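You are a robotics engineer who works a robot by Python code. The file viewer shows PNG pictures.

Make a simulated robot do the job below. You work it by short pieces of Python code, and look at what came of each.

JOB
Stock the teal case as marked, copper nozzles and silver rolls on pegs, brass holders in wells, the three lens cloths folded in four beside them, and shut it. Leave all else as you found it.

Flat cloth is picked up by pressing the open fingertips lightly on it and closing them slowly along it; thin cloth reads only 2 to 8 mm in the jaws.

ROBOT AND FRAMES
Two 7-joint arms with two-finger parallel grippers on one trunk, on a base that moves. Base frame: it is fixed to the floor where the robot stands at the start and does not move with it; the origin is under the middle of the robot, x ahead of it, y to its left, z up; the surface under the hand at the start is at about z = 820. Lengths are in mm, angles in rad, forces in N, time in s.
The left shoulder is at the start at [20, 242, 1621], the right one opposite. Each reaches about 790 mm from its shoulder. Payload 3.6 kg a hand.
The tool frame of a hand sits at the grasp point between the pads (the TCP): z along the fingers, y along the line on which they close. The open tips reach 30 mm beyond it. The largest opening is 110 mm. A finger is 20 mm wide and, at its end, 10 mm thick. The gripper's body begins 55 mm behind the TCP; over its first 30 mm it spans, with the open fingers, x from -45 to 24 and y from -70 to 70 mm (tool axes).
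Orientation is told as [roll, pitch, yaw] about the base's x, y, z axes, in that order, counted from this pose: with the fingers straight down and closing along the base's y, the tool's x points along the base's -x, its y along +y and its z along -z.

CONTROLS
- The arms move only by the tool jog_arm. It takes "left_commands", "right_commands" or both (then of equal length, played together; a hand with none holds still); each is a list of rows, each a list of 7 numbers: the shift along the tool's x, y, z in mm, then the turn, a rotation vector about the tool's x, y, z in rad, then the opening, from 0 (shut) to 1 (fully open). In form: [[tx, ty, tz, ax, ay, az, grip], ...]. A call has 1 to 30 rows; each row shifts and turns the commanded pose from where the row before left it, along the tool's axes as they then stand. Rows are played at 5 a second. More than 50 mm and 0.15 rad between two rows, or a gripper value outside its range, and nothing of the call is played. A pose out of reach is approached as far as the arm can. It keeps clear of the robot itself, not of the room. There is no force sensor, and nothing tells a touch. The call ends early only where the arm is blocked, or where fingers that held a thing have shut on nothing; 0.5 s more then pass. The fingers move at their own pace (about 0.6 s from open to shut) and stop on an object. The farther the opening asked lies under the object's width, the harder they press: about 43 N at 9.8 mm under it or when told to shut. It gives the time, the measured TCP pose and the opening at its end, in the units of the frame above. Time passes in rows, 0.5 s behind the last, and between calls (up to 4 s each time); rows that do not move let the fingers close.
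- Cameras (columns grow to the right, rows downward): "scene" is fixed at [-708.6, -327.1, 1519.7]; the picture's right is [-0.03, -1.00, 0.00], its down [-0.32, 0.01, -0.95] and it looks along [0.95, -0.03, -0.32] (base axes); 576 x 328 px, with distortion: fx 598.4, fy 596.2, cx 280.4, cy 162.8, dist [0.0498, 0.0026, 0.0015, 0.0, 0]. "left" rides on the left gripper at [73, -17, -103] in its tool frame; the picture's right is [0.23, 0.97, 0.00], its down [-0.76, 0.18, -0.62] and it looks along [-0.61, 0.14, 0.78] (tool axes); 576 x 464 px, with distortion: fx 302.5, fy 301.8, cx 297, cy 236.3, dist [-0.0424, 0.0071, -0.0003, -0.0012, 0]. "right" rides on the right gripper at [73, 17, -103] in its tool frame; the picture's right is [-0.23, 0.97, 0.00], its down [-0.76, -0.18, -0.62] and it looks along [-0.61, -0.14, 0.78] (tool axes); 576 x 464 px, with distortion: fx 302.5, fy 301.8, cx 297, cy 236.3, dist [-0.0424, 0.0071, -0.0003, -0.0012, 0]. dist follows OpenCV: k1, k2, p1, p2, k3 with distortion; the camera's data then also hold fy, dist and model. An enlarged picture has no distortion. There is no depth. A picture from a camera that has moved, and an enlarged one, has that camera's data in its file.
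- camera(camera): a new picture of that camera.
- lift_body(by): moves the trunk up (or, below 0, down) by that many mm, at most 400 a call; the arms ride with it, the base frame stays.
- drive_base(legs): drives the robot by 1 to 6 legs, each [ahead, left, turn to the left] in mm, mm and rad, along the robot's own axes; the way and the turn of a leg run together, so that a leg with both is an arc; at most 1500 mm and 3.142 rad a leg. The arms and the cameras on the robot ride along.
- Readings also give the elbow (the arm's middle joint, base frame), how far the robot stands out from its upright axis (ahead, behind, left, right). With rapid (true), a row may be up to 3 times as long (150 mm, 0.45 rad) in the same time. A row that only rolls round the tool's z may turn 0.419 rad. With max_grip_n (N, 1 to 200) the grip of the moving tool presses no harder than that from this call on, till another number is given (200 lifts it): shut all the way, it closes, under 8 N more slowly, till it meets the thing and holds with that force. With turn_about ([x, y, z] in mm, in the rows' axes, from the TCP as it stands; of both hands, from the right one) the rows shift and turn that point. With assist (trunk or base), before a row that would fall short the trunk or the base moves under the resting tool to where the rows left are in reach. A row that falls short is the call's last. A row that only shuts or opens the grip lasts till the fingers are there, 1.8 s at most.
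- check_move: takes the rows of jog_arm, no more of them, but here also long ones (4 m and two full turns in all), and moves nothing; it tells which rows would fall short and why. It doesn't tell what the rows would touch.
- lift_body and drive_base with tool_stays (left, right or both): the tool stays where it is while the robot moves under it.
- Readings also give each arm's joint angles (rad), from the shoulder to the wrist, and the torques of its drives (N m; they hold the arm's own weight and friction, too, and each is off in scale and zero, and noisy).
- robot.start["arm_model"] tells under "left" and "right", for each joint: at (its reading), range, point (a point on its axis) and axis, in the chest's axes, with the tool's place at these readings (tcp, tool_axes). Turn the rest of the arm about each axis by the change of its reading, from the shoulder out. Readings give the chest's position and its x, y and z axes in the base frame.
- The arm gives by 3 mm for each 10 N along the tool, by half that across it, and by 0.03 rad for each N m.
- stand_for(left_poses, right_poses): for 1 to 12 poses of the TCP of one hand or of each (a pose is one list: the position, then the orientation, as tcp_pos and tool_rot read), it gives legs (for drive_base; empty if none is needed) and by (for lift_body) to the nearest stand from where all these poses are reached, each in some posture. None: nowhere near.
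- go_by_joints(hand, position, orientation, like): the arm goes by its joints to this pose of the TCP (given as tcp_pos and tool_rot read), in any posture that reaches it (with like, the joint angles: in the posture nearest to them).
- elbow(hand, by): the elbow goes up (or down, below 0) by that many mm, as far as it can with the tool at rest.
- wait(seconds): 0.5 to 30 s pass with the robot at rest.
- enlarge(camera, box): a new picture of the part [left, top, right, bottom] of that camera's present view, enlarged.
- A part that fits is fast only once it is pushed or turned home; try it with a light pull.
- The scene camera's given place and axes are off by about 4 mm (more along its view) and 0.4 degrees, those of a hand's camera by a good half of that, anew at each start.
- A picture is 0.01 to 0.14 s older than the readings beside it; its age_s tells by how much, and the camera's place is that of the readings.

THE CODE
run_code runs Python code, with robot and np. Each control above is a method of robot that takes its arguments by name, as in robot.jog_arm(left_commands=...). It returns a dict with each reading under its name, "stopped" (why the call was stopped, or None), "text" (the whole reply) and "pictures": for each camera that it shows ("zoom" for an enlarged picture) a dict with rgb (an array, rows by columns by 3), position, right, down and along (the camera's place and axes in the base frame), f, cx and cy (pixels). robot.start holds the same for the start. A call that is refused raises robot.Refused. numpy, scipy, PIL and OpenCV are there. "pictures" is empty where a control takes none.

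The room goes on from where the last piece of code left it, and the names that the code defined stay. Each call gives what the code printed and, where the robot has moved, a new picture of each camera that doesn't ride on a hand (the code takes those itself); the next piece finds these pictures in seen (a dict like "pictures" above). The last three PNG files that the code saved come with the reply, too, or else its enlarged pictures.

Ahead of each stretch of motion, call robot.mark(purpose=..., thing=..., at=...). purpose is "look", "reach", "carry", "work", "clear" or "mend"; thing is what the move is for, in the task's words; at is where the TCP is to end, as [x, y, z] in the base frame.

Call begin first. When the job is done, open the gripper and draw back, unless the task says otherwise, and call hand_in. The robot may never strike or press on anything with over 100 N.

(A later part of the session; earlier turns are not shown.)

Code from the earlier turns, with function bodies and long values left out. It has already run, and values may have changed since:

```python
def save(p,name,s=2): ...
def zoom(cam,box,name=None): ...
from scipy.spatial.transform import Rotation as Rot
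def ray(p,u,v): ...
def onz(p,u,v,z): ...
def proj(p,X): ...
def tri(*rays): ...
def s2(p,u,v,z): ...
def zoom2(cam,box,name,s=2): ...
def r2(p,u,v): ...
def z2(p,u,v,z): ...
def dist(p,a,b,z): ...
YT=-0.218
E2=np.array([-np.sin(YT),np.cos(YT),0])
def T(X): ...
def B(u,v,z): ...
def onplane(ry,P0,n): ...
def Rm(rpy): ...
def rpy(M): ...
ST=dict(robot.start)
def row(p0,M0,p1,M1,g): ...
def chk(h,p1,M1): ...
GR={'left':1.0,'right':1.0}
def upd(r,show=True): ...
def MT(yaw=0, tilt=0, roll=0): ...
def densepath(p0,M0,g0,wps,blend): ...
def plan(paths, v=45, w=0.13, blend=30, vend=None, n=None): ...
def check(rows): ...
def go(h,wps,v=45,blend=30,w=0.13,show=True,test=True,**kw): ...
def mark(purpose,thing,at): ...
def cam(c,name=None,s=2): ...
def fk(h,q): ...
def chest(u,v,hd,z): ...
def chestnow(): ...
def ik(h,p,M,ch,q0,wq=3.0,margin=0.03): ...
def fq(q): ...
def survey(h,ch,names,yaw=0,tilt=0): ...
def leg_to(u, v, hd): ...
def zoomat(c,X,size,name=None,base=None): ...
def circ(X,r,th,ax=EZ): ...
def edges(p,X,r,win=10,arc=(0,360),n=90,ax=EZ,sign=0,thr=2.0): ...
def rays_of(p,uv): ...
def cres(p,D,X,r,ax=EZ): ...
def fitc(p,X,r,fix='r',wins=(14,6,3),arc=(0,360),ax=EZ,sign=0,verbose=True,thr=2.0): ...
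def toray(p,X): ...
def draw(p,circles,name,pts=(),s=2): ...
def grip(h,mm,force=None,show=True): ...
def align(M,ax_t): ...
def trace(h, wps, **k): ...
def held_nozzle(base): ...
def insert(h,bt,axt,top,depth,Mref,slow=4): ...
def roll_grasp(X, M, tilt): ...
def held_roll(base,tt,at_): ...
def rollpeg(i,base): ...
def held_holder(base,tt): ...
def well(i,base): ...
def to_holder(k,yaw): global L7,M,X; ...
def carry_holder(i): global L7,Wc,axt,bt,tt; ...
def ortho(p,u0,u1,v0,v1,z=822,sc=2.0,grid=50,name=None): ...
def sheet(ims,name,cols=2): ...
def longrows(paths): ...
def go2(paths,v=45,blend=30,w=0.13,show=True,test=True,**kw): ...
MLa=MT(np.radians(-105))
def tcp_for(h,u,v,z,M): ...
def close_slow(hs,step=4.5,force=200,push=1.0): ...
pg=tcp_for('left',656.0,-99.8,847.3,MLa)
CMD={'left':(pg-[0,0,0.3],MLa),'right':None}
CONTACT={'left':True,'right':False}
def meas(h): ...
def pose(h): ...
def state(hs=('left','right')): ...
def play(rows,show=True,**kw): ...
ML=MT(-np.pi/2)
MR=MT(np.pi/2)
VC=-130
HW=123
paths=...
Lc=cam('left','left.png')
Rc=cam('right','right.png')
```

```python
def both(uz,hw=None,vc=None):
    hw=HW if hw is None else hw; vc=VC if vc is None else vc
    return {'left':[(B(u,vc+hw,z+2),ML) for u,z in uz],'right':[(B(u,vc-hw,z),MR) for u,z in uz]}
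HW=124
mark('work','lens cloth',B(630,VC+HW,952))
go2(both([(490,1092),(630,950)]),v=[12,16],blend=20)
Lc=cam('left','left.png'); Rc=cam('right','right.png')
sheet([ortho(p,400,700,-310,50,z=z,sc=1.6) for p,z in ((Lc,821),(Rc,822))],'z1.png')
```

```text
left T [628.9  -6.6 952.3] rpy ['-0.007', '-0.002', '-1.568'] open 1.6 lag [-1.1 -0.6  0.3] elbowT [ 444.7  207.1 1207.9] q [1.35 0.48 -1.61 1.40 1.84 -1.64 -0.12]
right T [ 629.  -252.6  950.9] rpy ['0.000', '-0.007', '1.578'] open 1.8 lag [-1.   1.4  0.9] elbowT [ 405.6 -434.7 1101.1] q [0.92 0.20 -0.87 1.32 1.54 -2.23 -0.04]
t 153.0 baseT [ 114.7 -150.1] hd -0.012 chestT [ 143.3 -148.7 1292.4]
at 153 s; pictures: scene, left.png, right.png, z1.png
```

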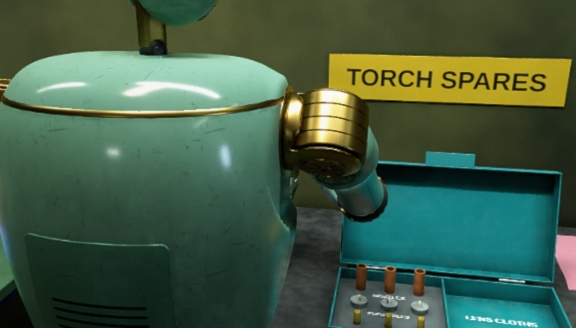

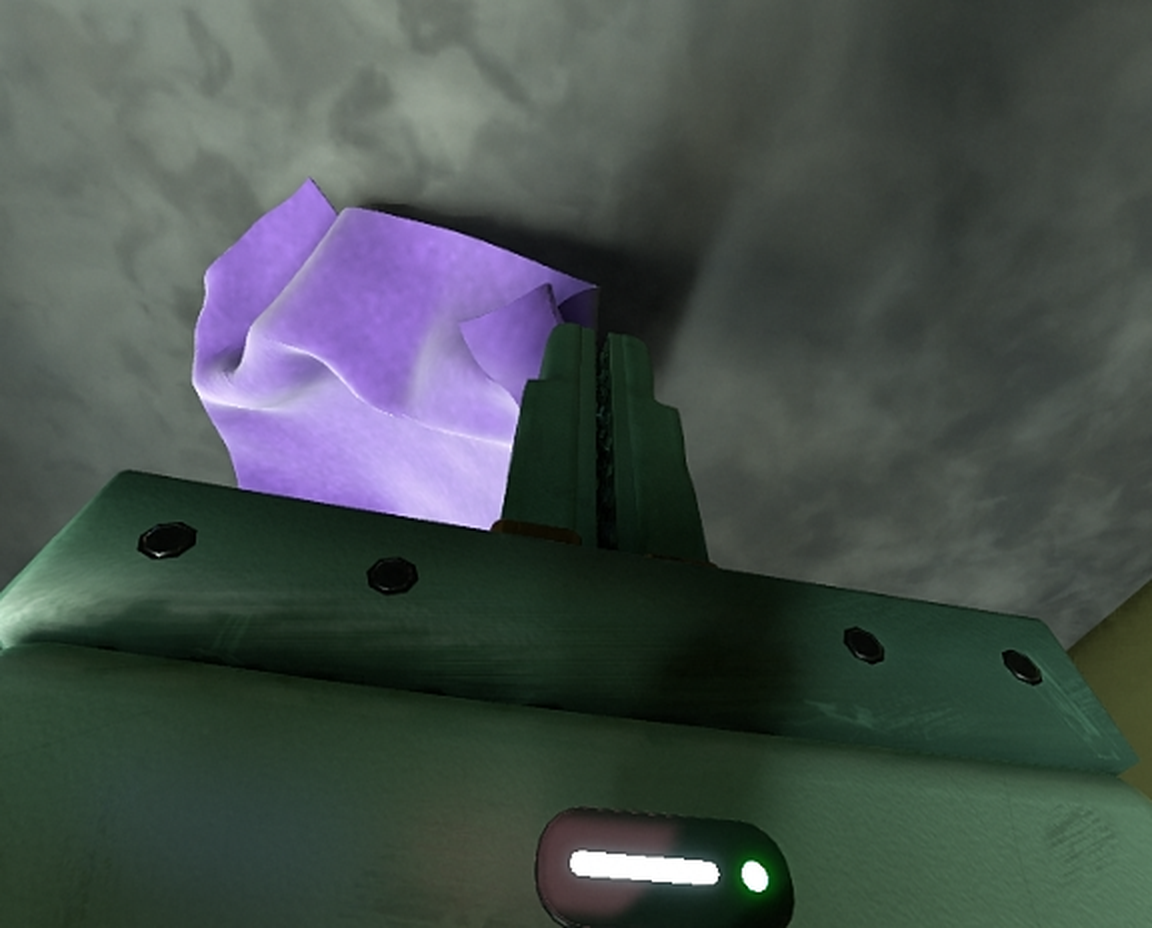

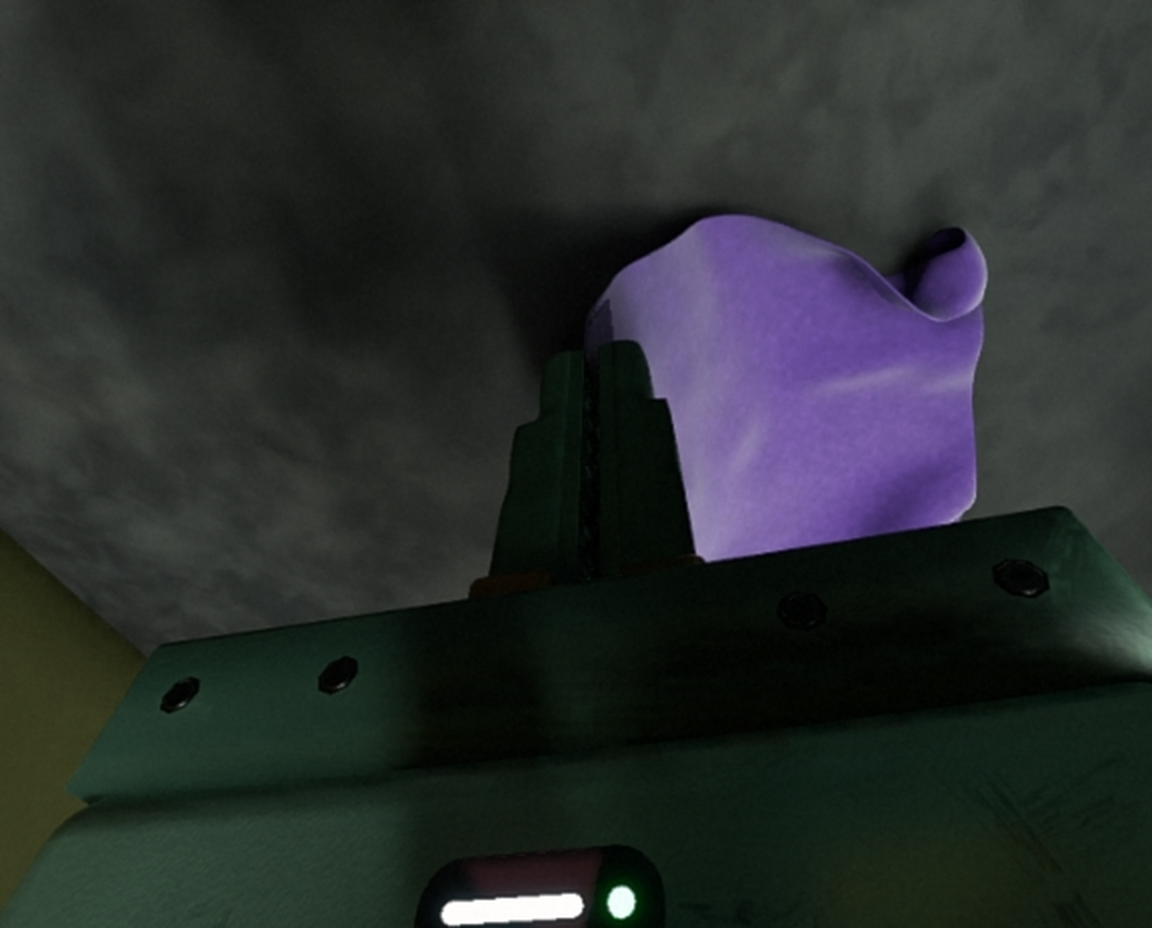

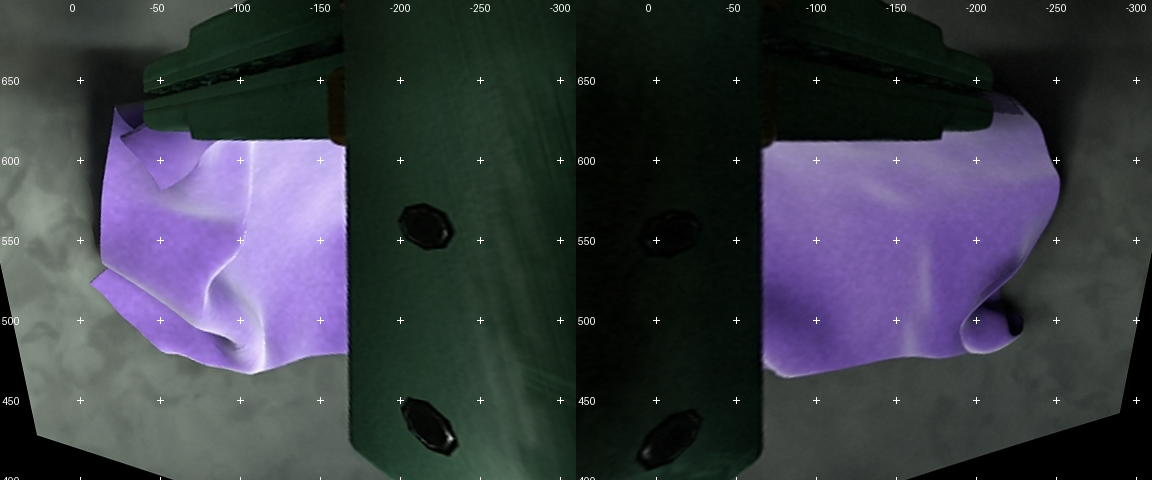

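```python
def jac(h):
    q=np.array(ST[h+'_joint angles']); c,C=chestnow(); J=np.zeros((3,7))
    for i in range(7):
        d=np.zeros(7); d[i]=1e-4; a,A,_=fk(h,q+d); b,Bm,_=fk(h,q-d)
        J[:,i]=T(C@((a+A[:,2]*30)-(b+Bm[:,2]*30)))/2e-4/1000
    return J
for h in ('left','right'):
    print(h,ST[h+'_joint torques'],np.round(jac(h)[:,4:6]*1000))
zoom2('left',[80,70,320,265],'z1.png'); zoom2('right',[280,90,510,280],'z2.png')
```

```text
left [12.67, 8.5, 3.61, -2.29, -1.34, -1.66, 0.07] [[-176.   23.]
 [-124. -189.]
 [   1.    0.]]
right [15.89, 4.92, 4.54, 2.83, -1.7, -1.85, 0.04] [[-147.    5.]
 [ 157.  190.]
 [   1.    2.]]
at 153 s; pictures: z1.png, z2.png
```

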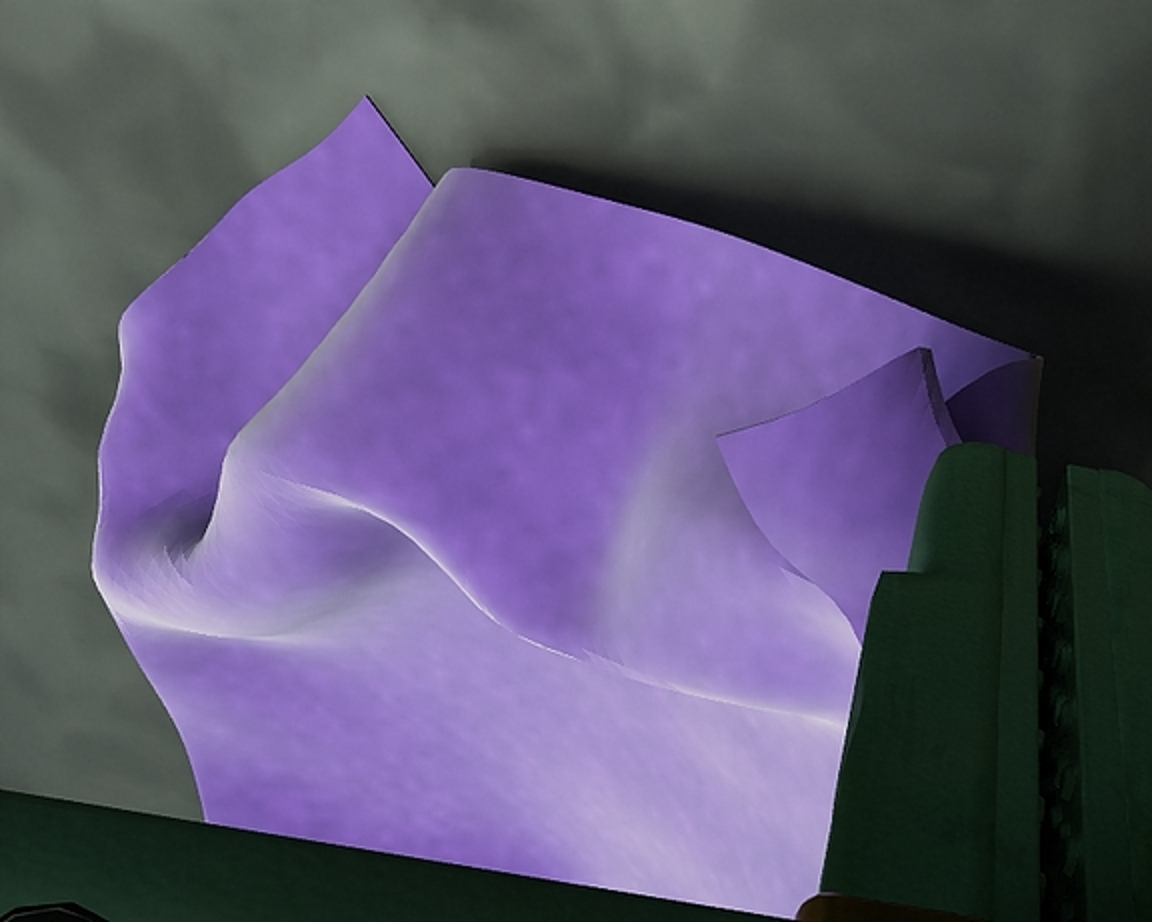

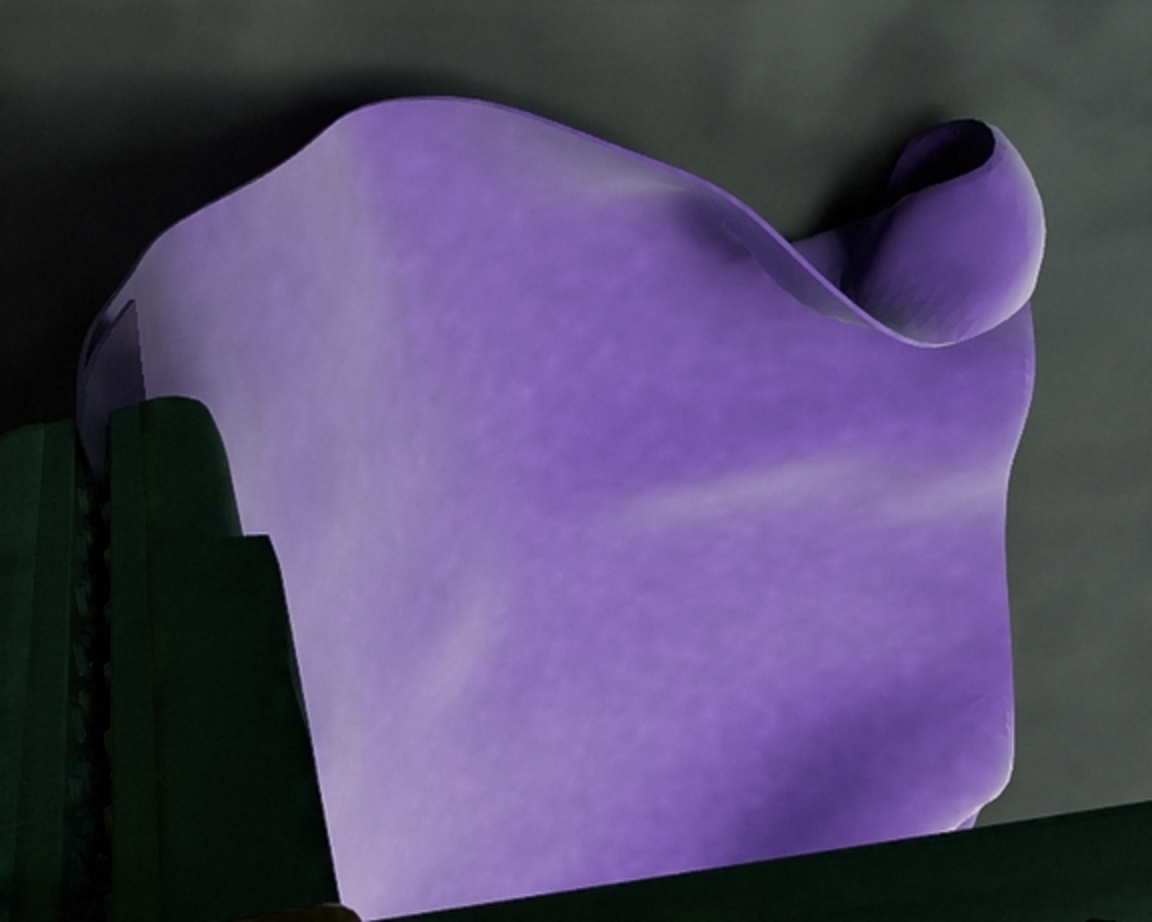

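```python
def MS(h,lean):
    # closing along u, camera outward; lean>0: fingers point away from the robot
    return Rot.from_rotvec(-lean*E2).as_matrix()@(ML if h=='left' else MR)
def both(uzl,hw=None,vc=None,g=None):
    # (u, height of the fingertips over the table, lean)
    hw=HW if hw is None else hw; vc=VC if vc is None else vc; out={}
    for h,s,z0 in (('left',1,ZT['left']),('right',-1,ZT['right'])):
        out[h]=[(B(w[0],vc+s*(w[4] if len(w)>4 else hw),z0+w[1])-30*MS(h,w[2])[:,2],MS(h,w[2]),(w[3]/110 if len(w)>3 and w[3] is not None else None)) for w in uzl]
    return out
ZT={'left':822.0,'right':819.5}
def tension():
    out=[]
    for h in ('left','right'):
        J=jac(h)[:2,4:6]; out.append(np.linalg.solve(J.T,np.array(ST[h+'_joint torques'][4:6])))
    print('push (u,v) N',out)
HW=122
pp=both([(700,105,0.25),(800,100,0.62)])
print(check(plan(pp,v=14)))
mark('mend','lens cloth',pp['left'][-1][0])
go2(pp,v=14,blend=30); tension()
Lc=cam('left','left.png'); Rc=cam('right','right.png')
sheet([ortho(p,520,840,-310,50,z=z,sc=1.6) for p,z in ((Lc,821),(Rc,822))],'z1.png')
```

```text
every row is in reach
left T [782.   -7.  946.3] rpy ['0.621', '0.007', '-1.578'] open 1.6 lag [-0.5  1.  -0.1] elbowT [ 450.6  162.3 1183. ] q [1.28 0.33 -1.56 1.04 1.07 -1.06 -0.29]
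right T [ 783.3 -253.1  943.7] rpy ['-0.620', '0.002', '1.572'] open 1.8 lag [ 0.7 -1.1 -0.2] elbowT [ 426.2 -403.4 1127. ] q [1.04 0.11 -0.99 0.92 0.75 -1.24 -0.50]
t 156.3 baseT [ 114.7 -150.1] hd -0.012 chestT [ 143.  -148.7 1292.4]
push (u,v) N [array([3.9, 6.7]), array([ 3.6, -6.9])]
at 156 s; pictures: scene, left.png, right.png, z1.png
```

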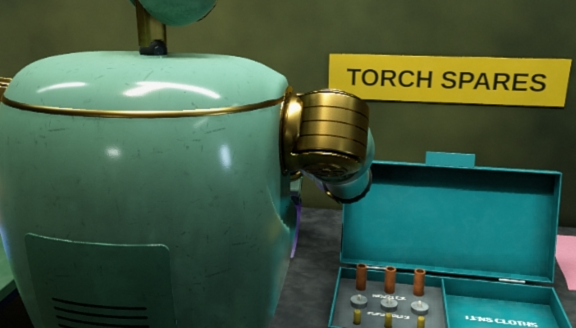

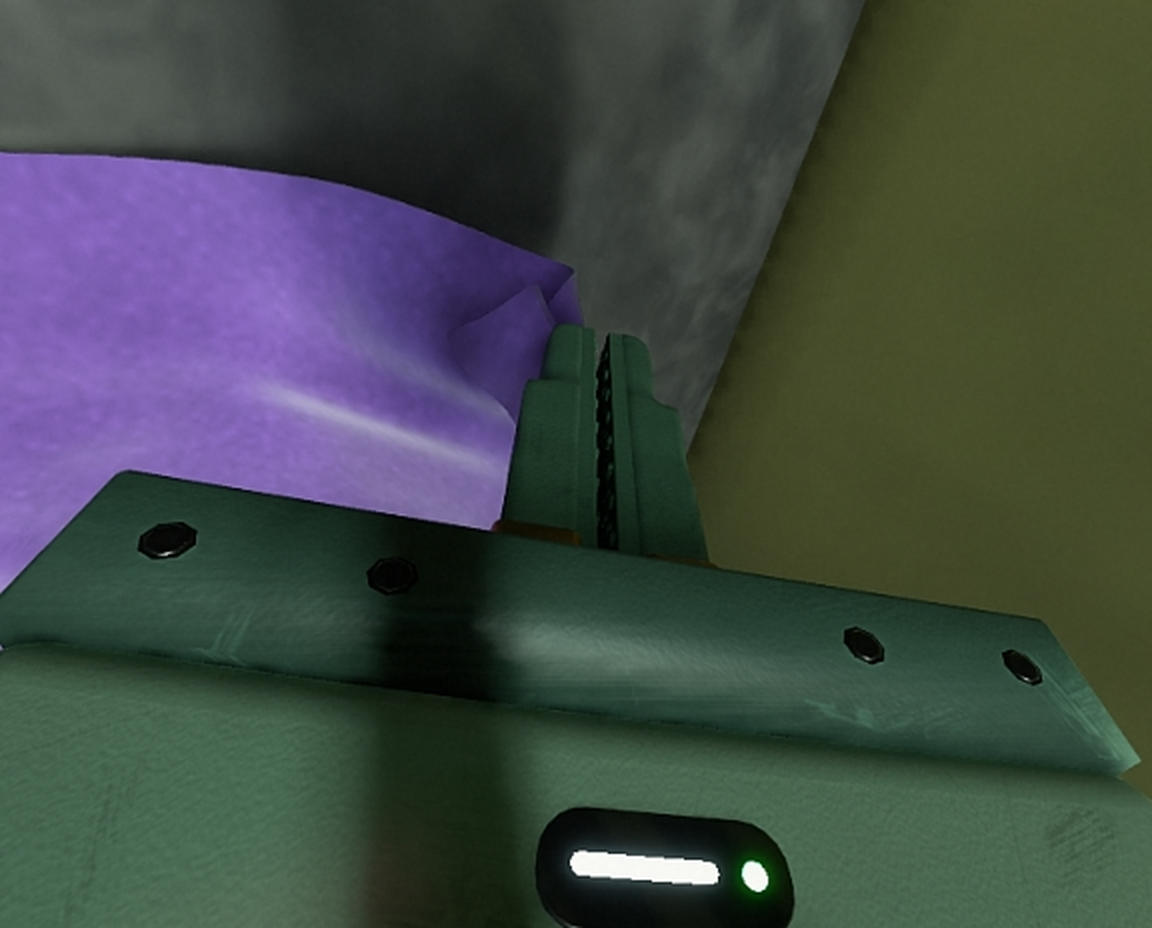

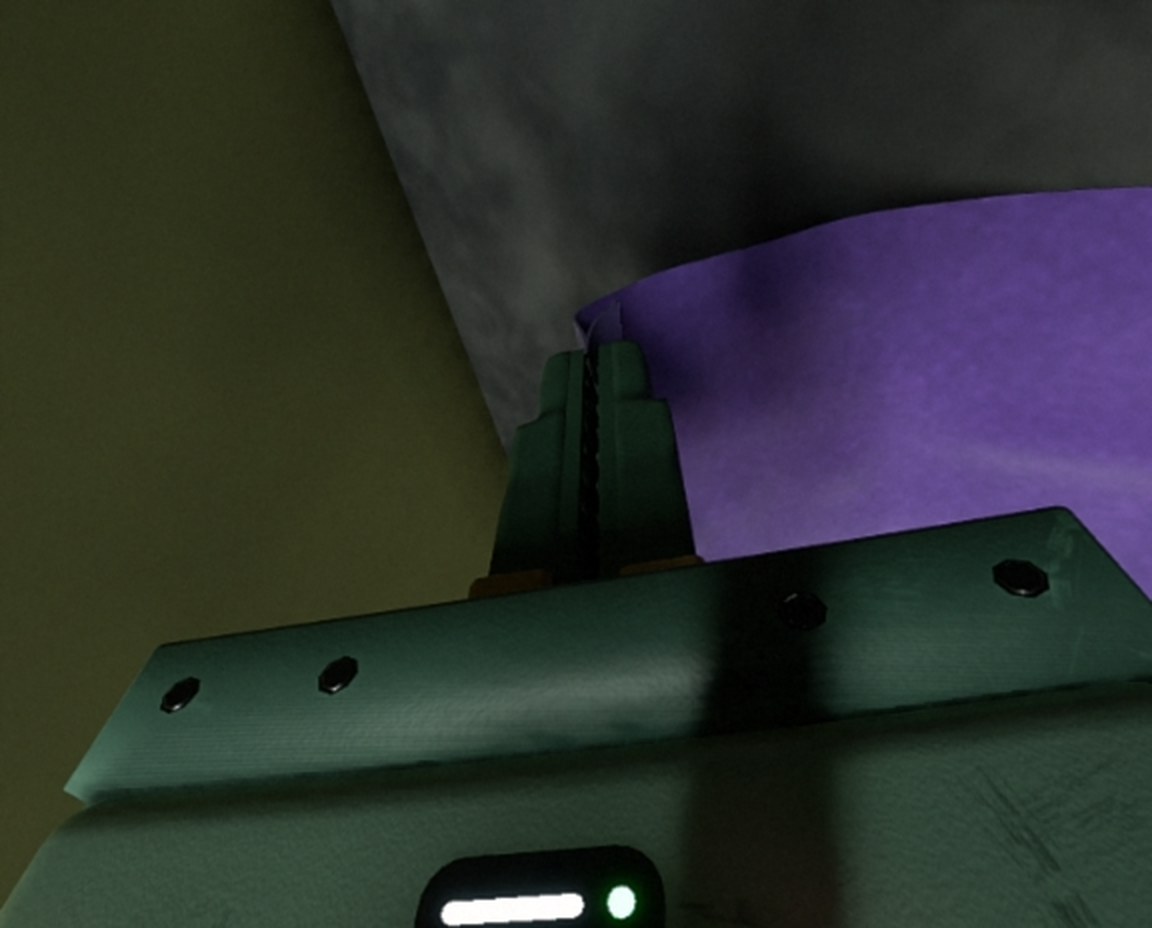

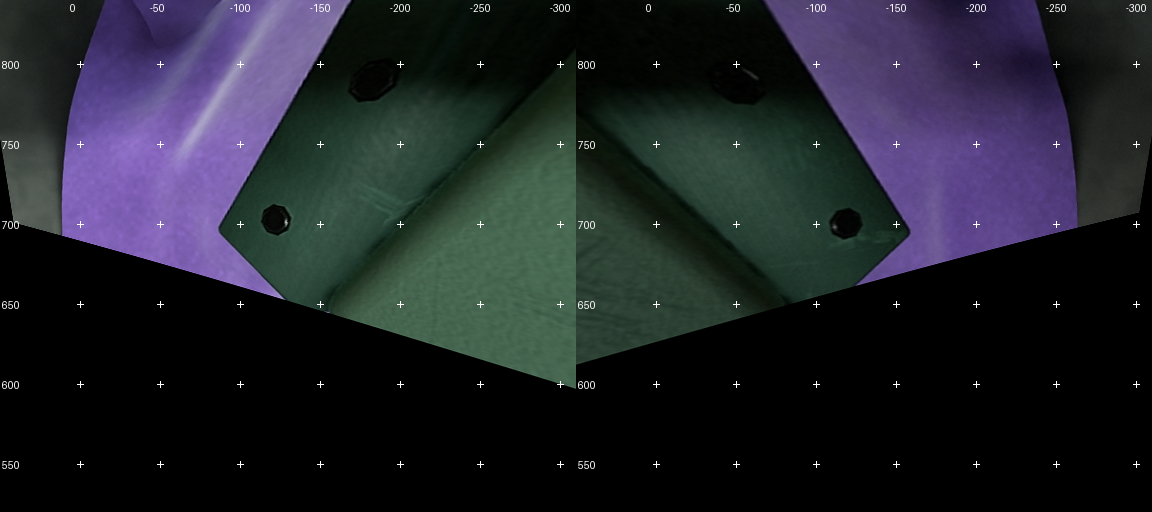

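```python
HW=120.5
pp=both([(722,102,0.12)])
mark('work','lens cloth',pp['left'][-1][0])
go2(pp,v=14,blend=30); tension()
Lc=cam('left','left.png'); Rc=cam('right','right.png')
sheet([ortho(p,520,840,-310,50,z=z,sc=1.6) for p,z in ((Lc,821),(Rc,822))],'z1.png')
```

```text
left T [718.8  -8.4 954. ] rpy ['0.120', '-0.004', '-1.566'] open 1.6 lag [0.4 1.1 0.2] elbowT [ 459.6  149.8 1201.2] q [1.34 0.29 -1.50 0.95 1.72 -1.54 -0.41]
right T [ 718.5 -251.7  950.4] rpy ['-0.120', '0.003', '1.569'] open 1.8 lag [ 0.1 -1.2 -0.9] elbowT [ 436.9 -381.5 1144.9] q [1.09 0.03 -0.82 0.82 1.21 -1.85 -0.45]
t 158.1 baseT [ 114.7 -150.1] hd -0.012 chestT [ 143.1 -148.8 1292.9]
push (u,v) N [array([1.1, 4.2]), array([-0.1, -4.2])]
at 158 s; pictures: scene, left.png, right.png, z1.png
```

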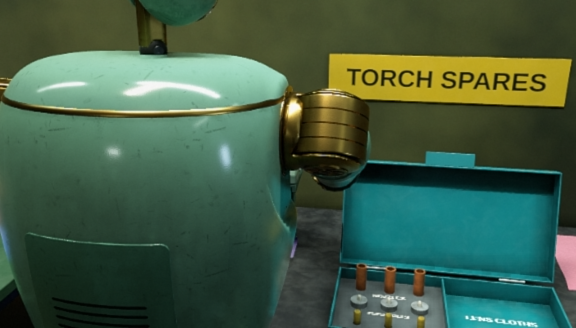

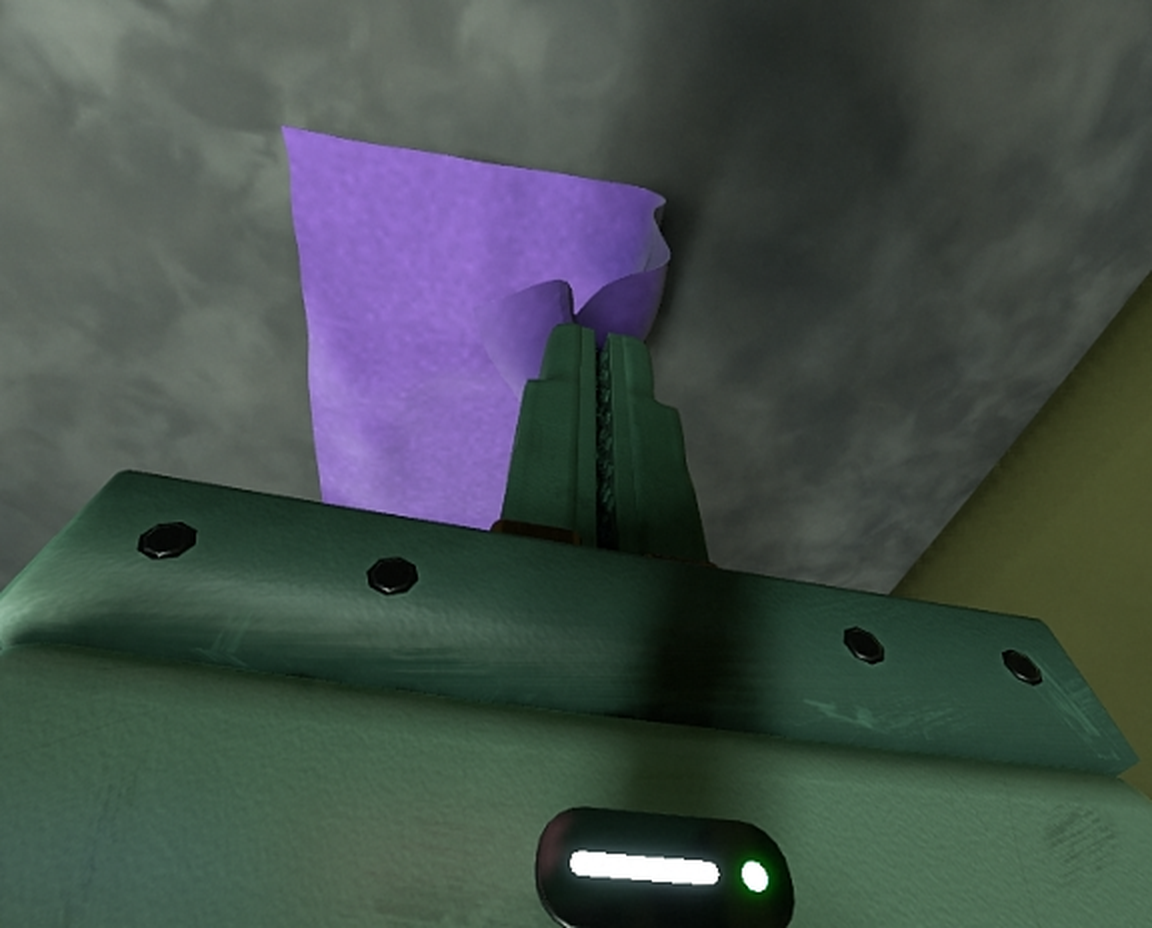

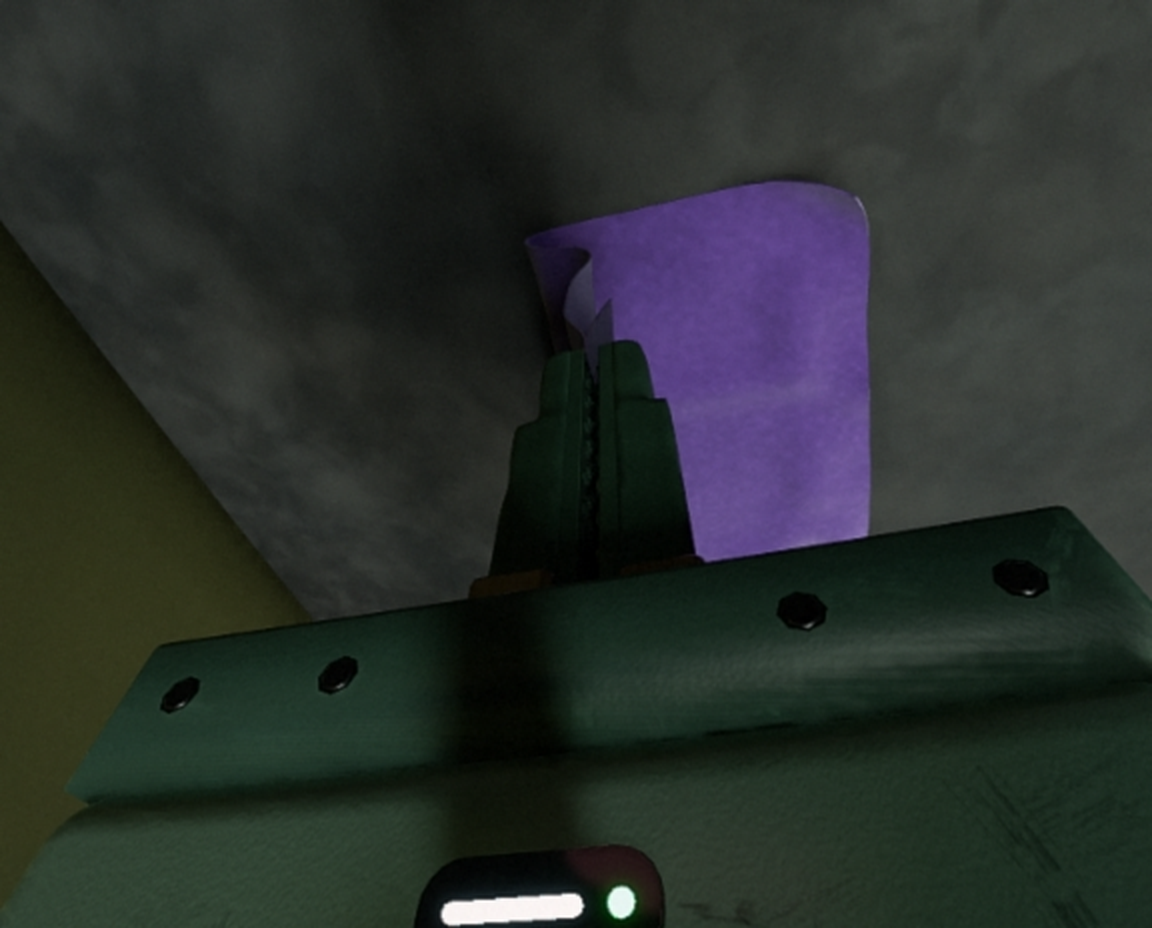

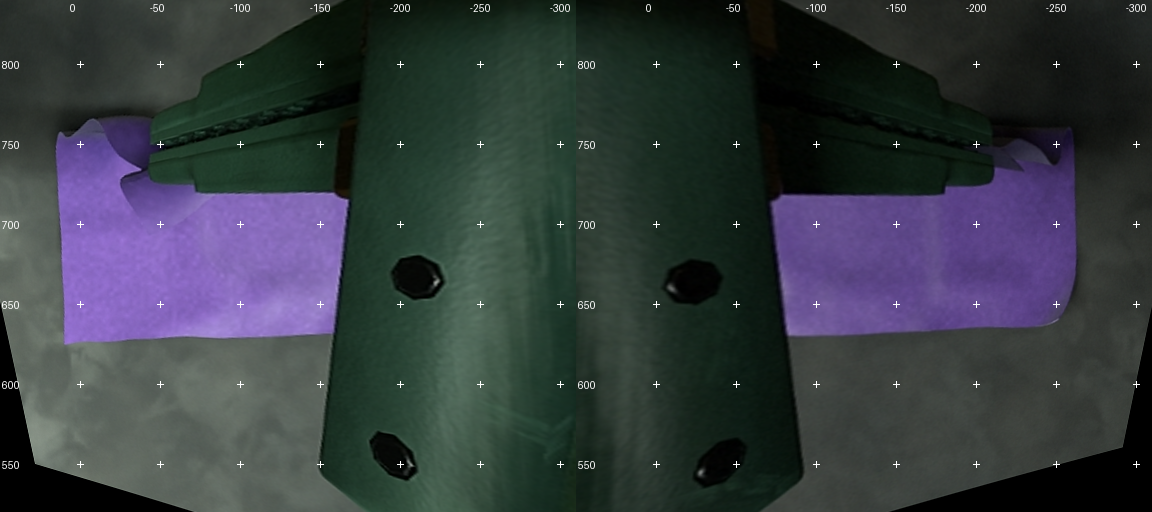

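```python
zoom2('right',[355,70,465,160],'z1.png'); zoom2('left',[215,80,355,195],'z2.png'); zoom2('right',[245,100,345,180],'z3.png')
```

```text
at 158 s; pictures: z1.png, z2.png, z3.png
```

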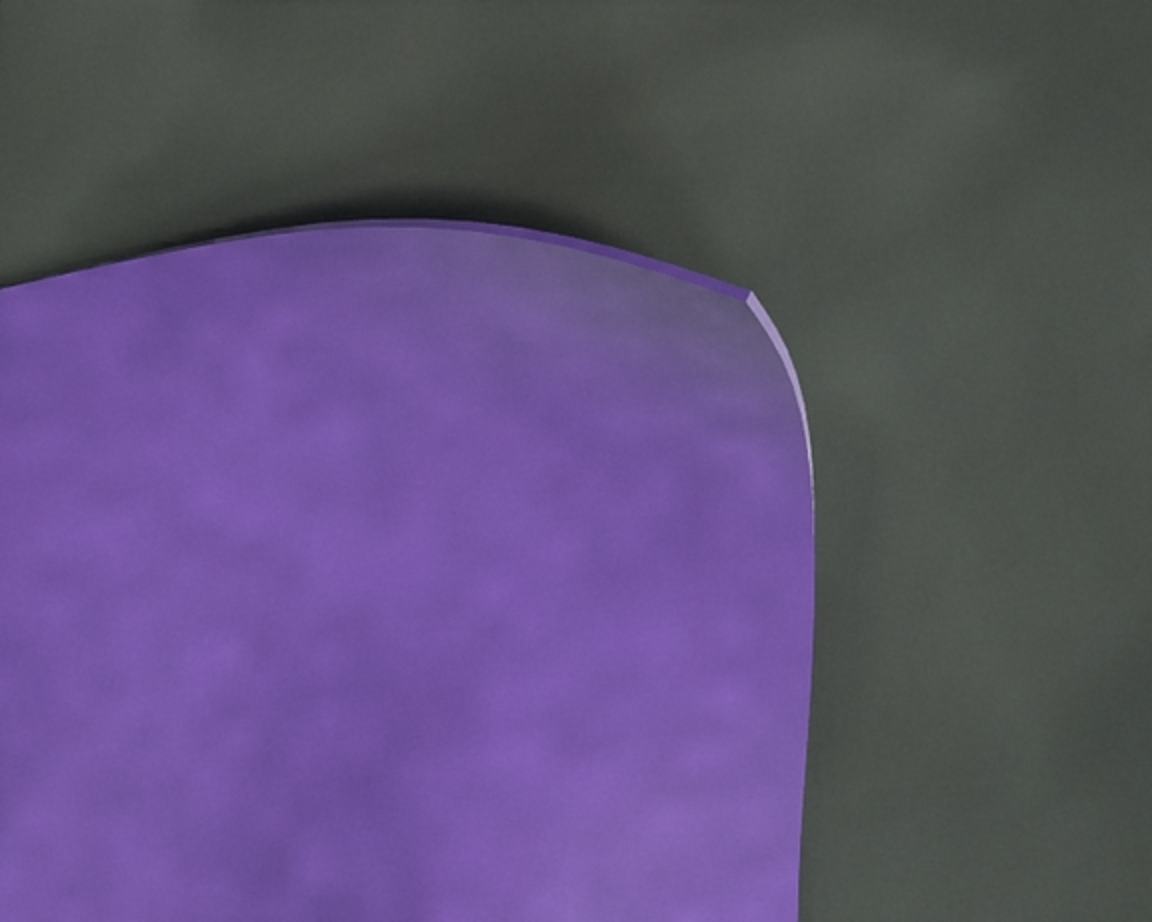

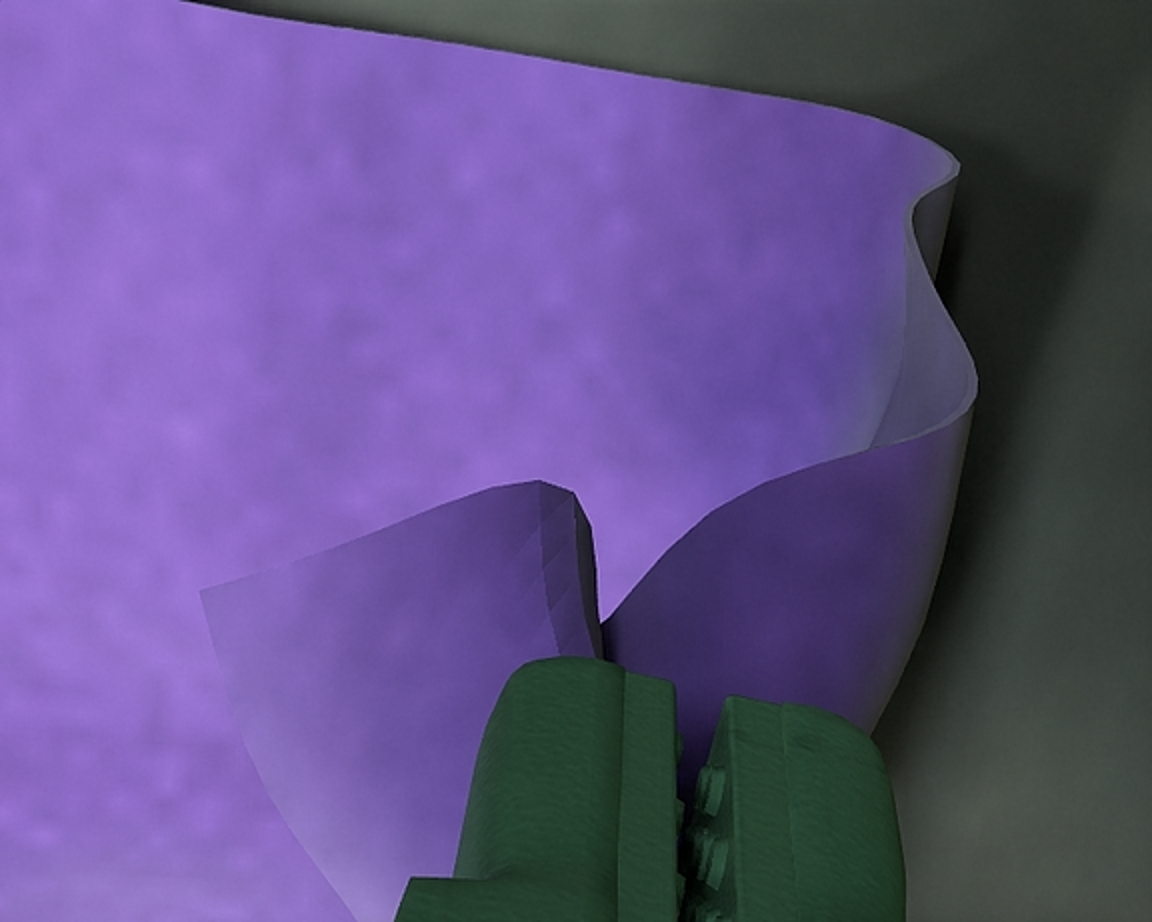

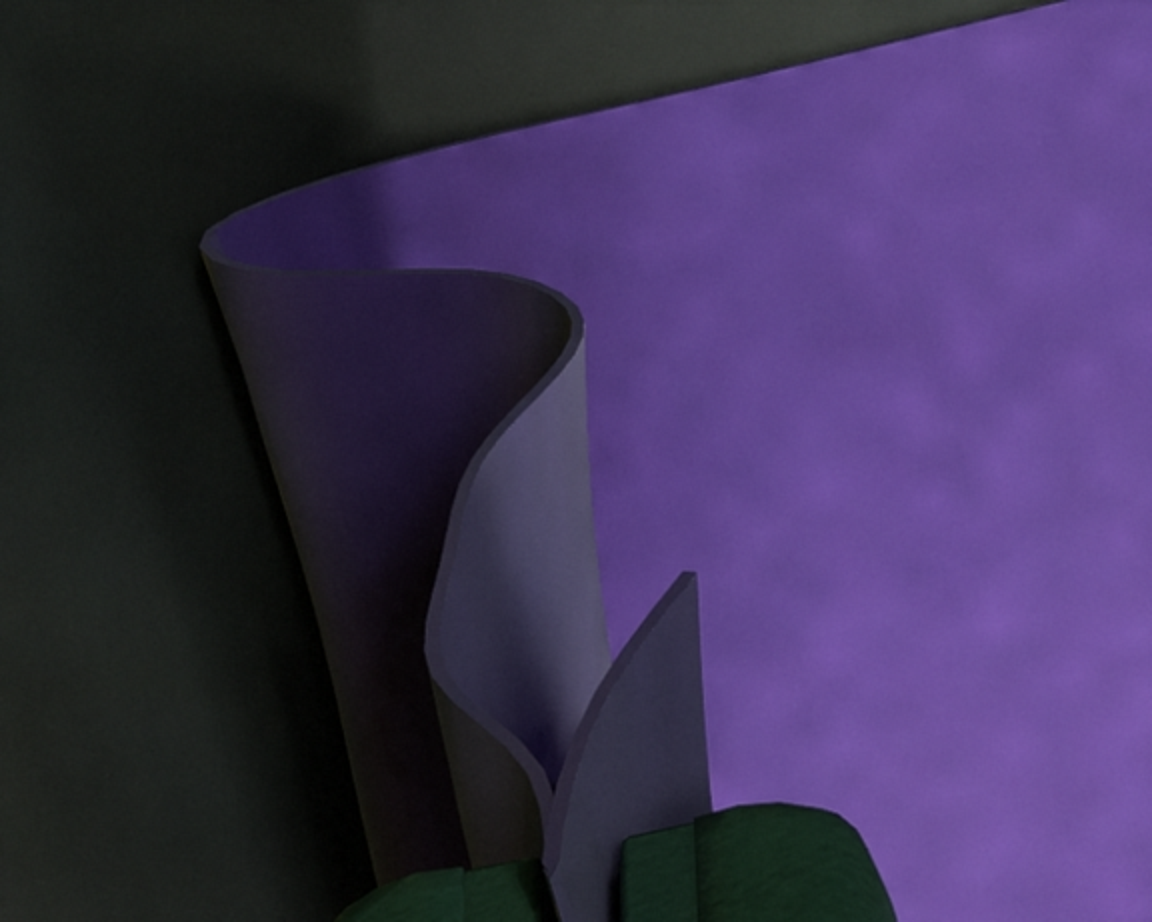

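```python
def skew(pp,dl,dr):
    return {h:[(w[0]+(dl if h=='left' else dr),)+tuple(w[1:]) for w in pp[h]] for h in pp}
HW=120.3
pp=skew(both([(708,74,0.06),(686,40,0),(679,14,0),(677,3.0,0)]),B(-4,0,0),B(5,0,0))
mark('work','lens cloth',pp['left'][-1][0])
go2(pp,v=[14,14,12,7],blend=15); tension()
Lc=cam('left','left.png'); Rc=cam('right','right.png')
sheet([ortho(p,540,860,-310,50,z=z,sc=1.6) for p,z in ((Lc,822),(Rc,823))],'z1.png')
```

```text
left T [673.5  -9.  854.6] rpy ['0.004', '0.005', '-1.571'] open 1.6 lag [ 0.5  0.7 -0.4] elbowT [ 442.   130.8 1150.9] q [1.17 0.22 -1.51 0.82 1.67 -1.45 -0.50]
right T [ 682.4 -250.8  853.4] rpy ['-0.000', '0.002', '1.569'] open 1.8 lag [ 0.4 -0.5  0.9] elbowT [ 424.5 -353.6 1127.9] q [1.03 -0.06 -0.86 0.53 1.14 -1.62 -0.64]
t 160.5 baseT [ 114.7 -150.1] hd -0.012 chestT [ 142.9 -148.6 1292.9]
push (u,v) N [array([0.2, 4.4]), array([ 0.1, -4.4])]
at 160 s; pictures: scene, left.png, right.png, z1.png
```

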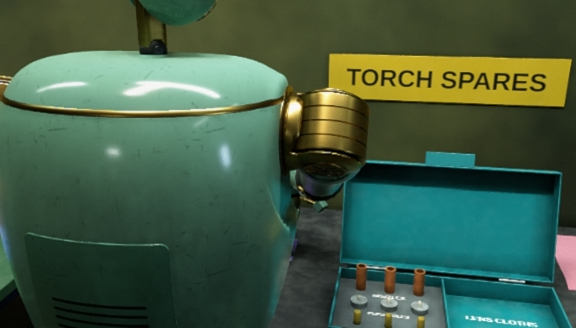

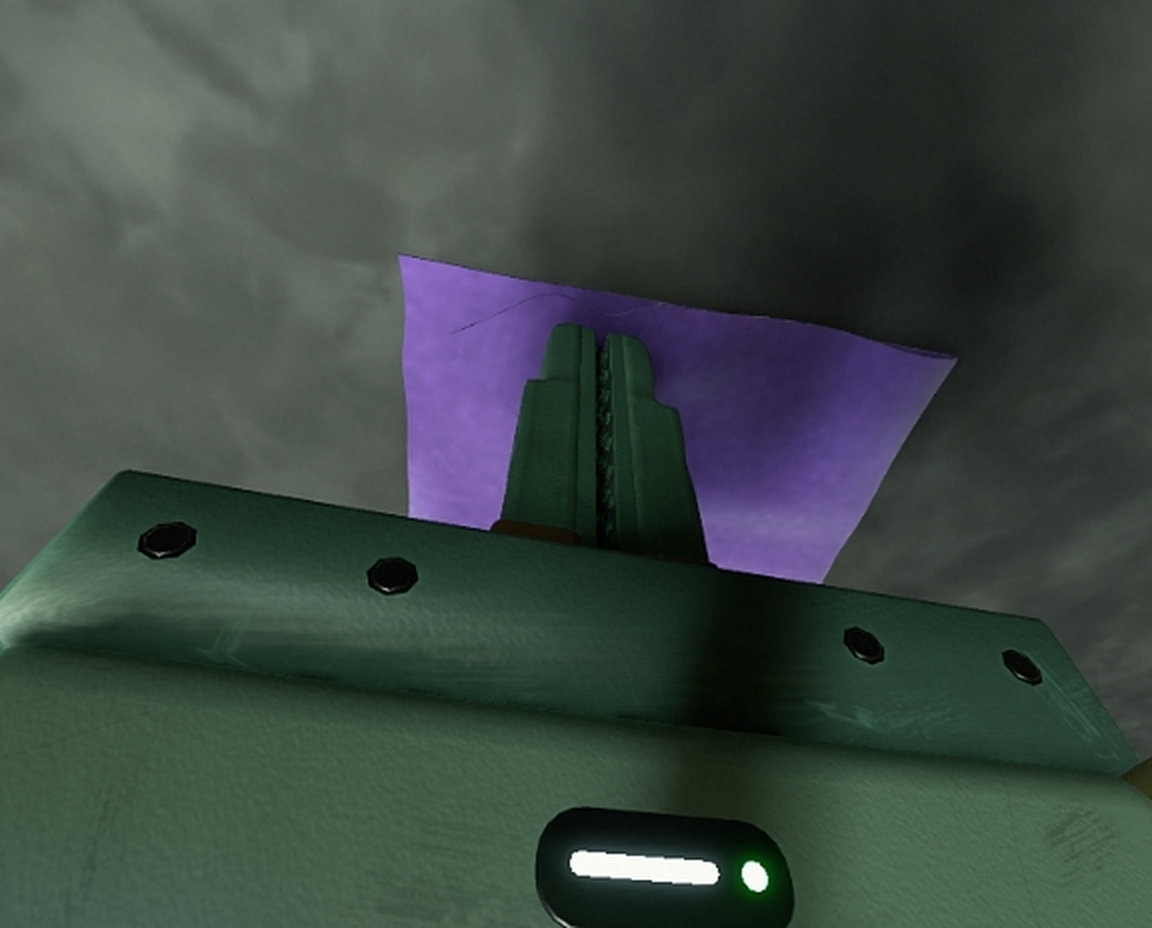

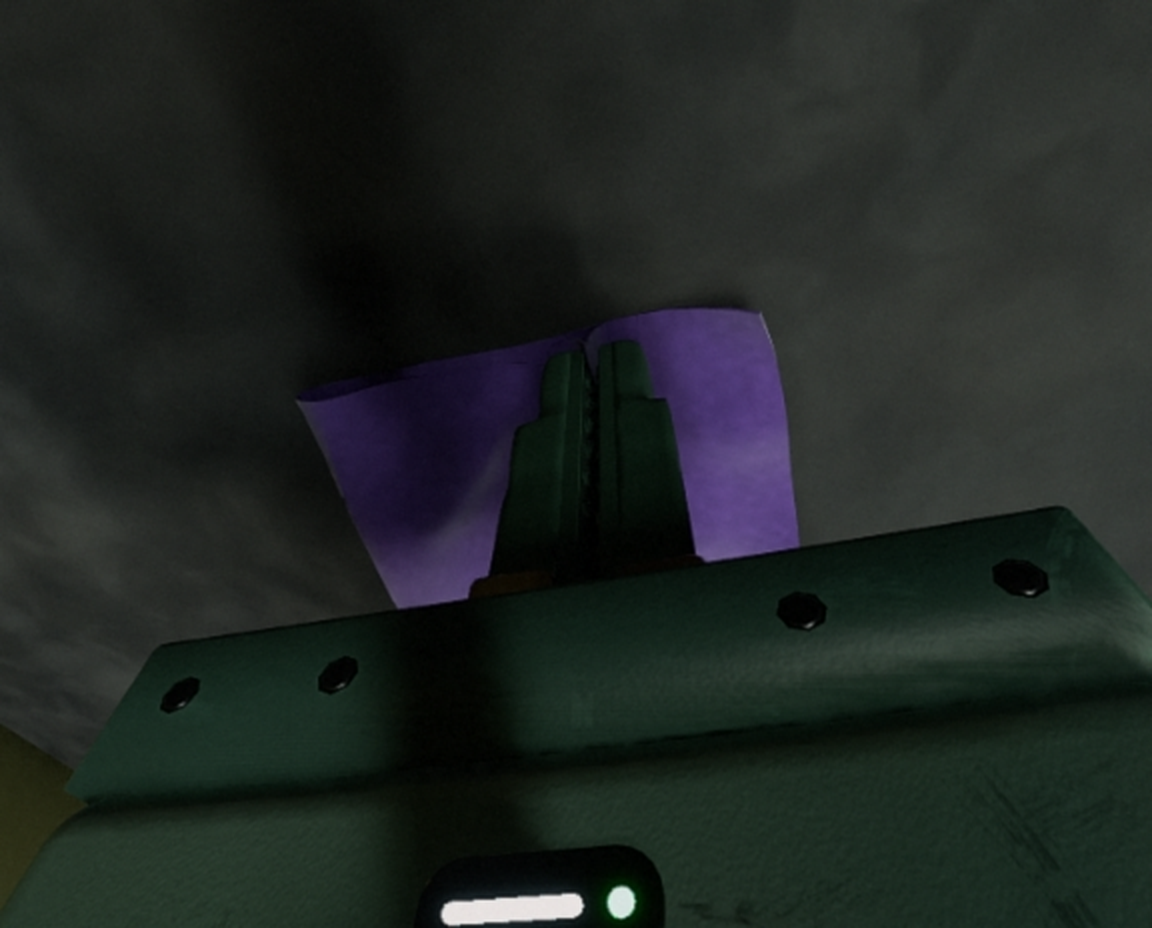

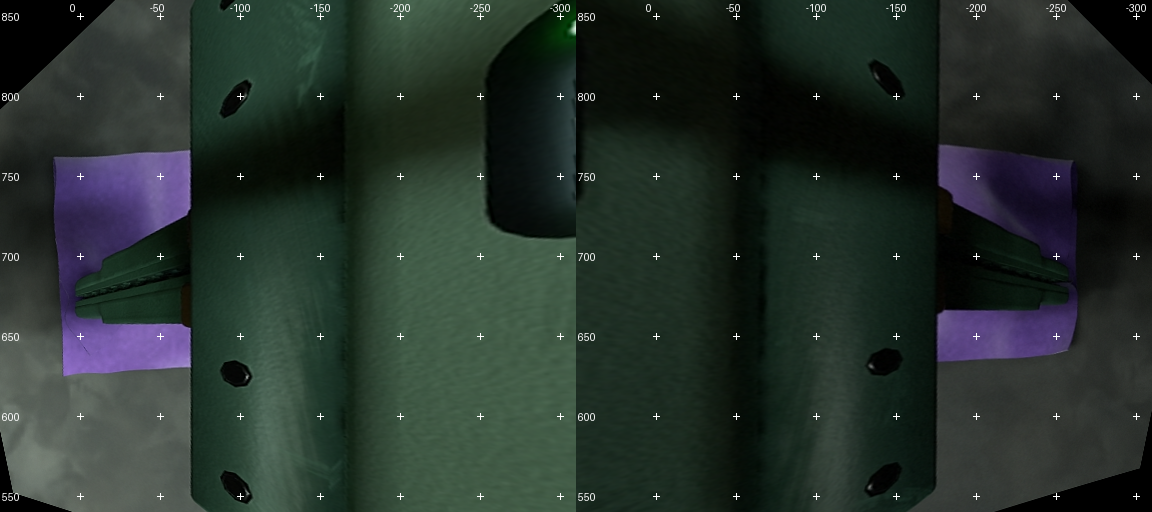

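```python
pl,Ml=meas('left'); pr,Mr=meas('right')
paths={'left':[(pl+B(0,-1,-1.6),ML,0.0),(pl+B(-7,-1,-1.6),ML,17/110)],
       'right':[(pr+B(0,1,-3.2),MR,0.0),(pr+B(-16,1,-3.2),MR,35/110)]}
rows={h:[] for h in paths}
for h in paths:
    p,M=pose(h); a,b=paths[h]
    seq=[(a[0],0.0)]+[(a[0]+(b[0]-a[0])*f,b[2]*f) for f in ((0.0,0.25,0.5,0.75,1,1,1) if h=='left' else np.linspace(1/7,1,7))]+[(b[0],b[2])]
    for X,g in seq: rows[h].append(row(p,M,X,a[1],g)); p,M=X,a[1]
mark('clear','lens cloth',paths['left'][-1][0]+[0,0,40])
play(rows); CONTACT.update(left=True,right=True)
go2({h:[(CMD[h][0]+[0,0,45],CMD[h][1])] for h in paths},v=15); CONTACT.update(left=False,right=False)
Lc=cam('left','left.png'); Rc=cam('right','right.png')
sheet([ortho(p,540,860,-310,50,z=z,sc=1.6) for p,z in ((Lc,822),(Rc,823))],'z1.png')
```

```text
left T [666.9  -7.8 853.7] rpy ['0.002', '0.005', '-1.571'] open 17.2 lag [0.4 2.2 0.7] elbowT [ 440.4  139.4 1150.2] q [1.16 0.25 -1.51 0.88 1.66 -1.46 -0.47]
right T [ 666.8 -251.8  851.3] rpy ['0.000', '0.007', '1.569'] open 35.2 lag [ 0.4 -2.   1.1] elbowT [ 412.8 -373.8 1108. ] q [0.95 0.01 -0.86 0.72 1.15 -1.71 -0.53]
t 162.3 baseT [ 114.7 -150.1] hd -0.012 chestT [ 142.6 -148.8 1292.9]
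left T [666.4  -8.4 897.4] rpy ['0.002', '0.004', '-1.571'] open 17.5 lag [-0.1  1.6 -0.6] elbowT [ 446.8  160.5 1173. ] q [1.24 0.32 -1.54 1.04 1.74 -1.55 -0.35]
right T [ 665.9 -250.9  893.9] rpy ['0.005', '0.007', '1.569'] open 35.2 lag [-0.5 -1.1 -1.3] elbowT [ 412.7 -387.8 1107.1] q [0.95 0.05 -0.81 0.90 1.24 -1.93 -0.39]
t 163.7 baseT [ 114.7 -150.1] hd -0.012 chestT [ 142.9 -148.6 1293. ]
at 164 s; pictures: scene, left.png, right.png, z1.png
```

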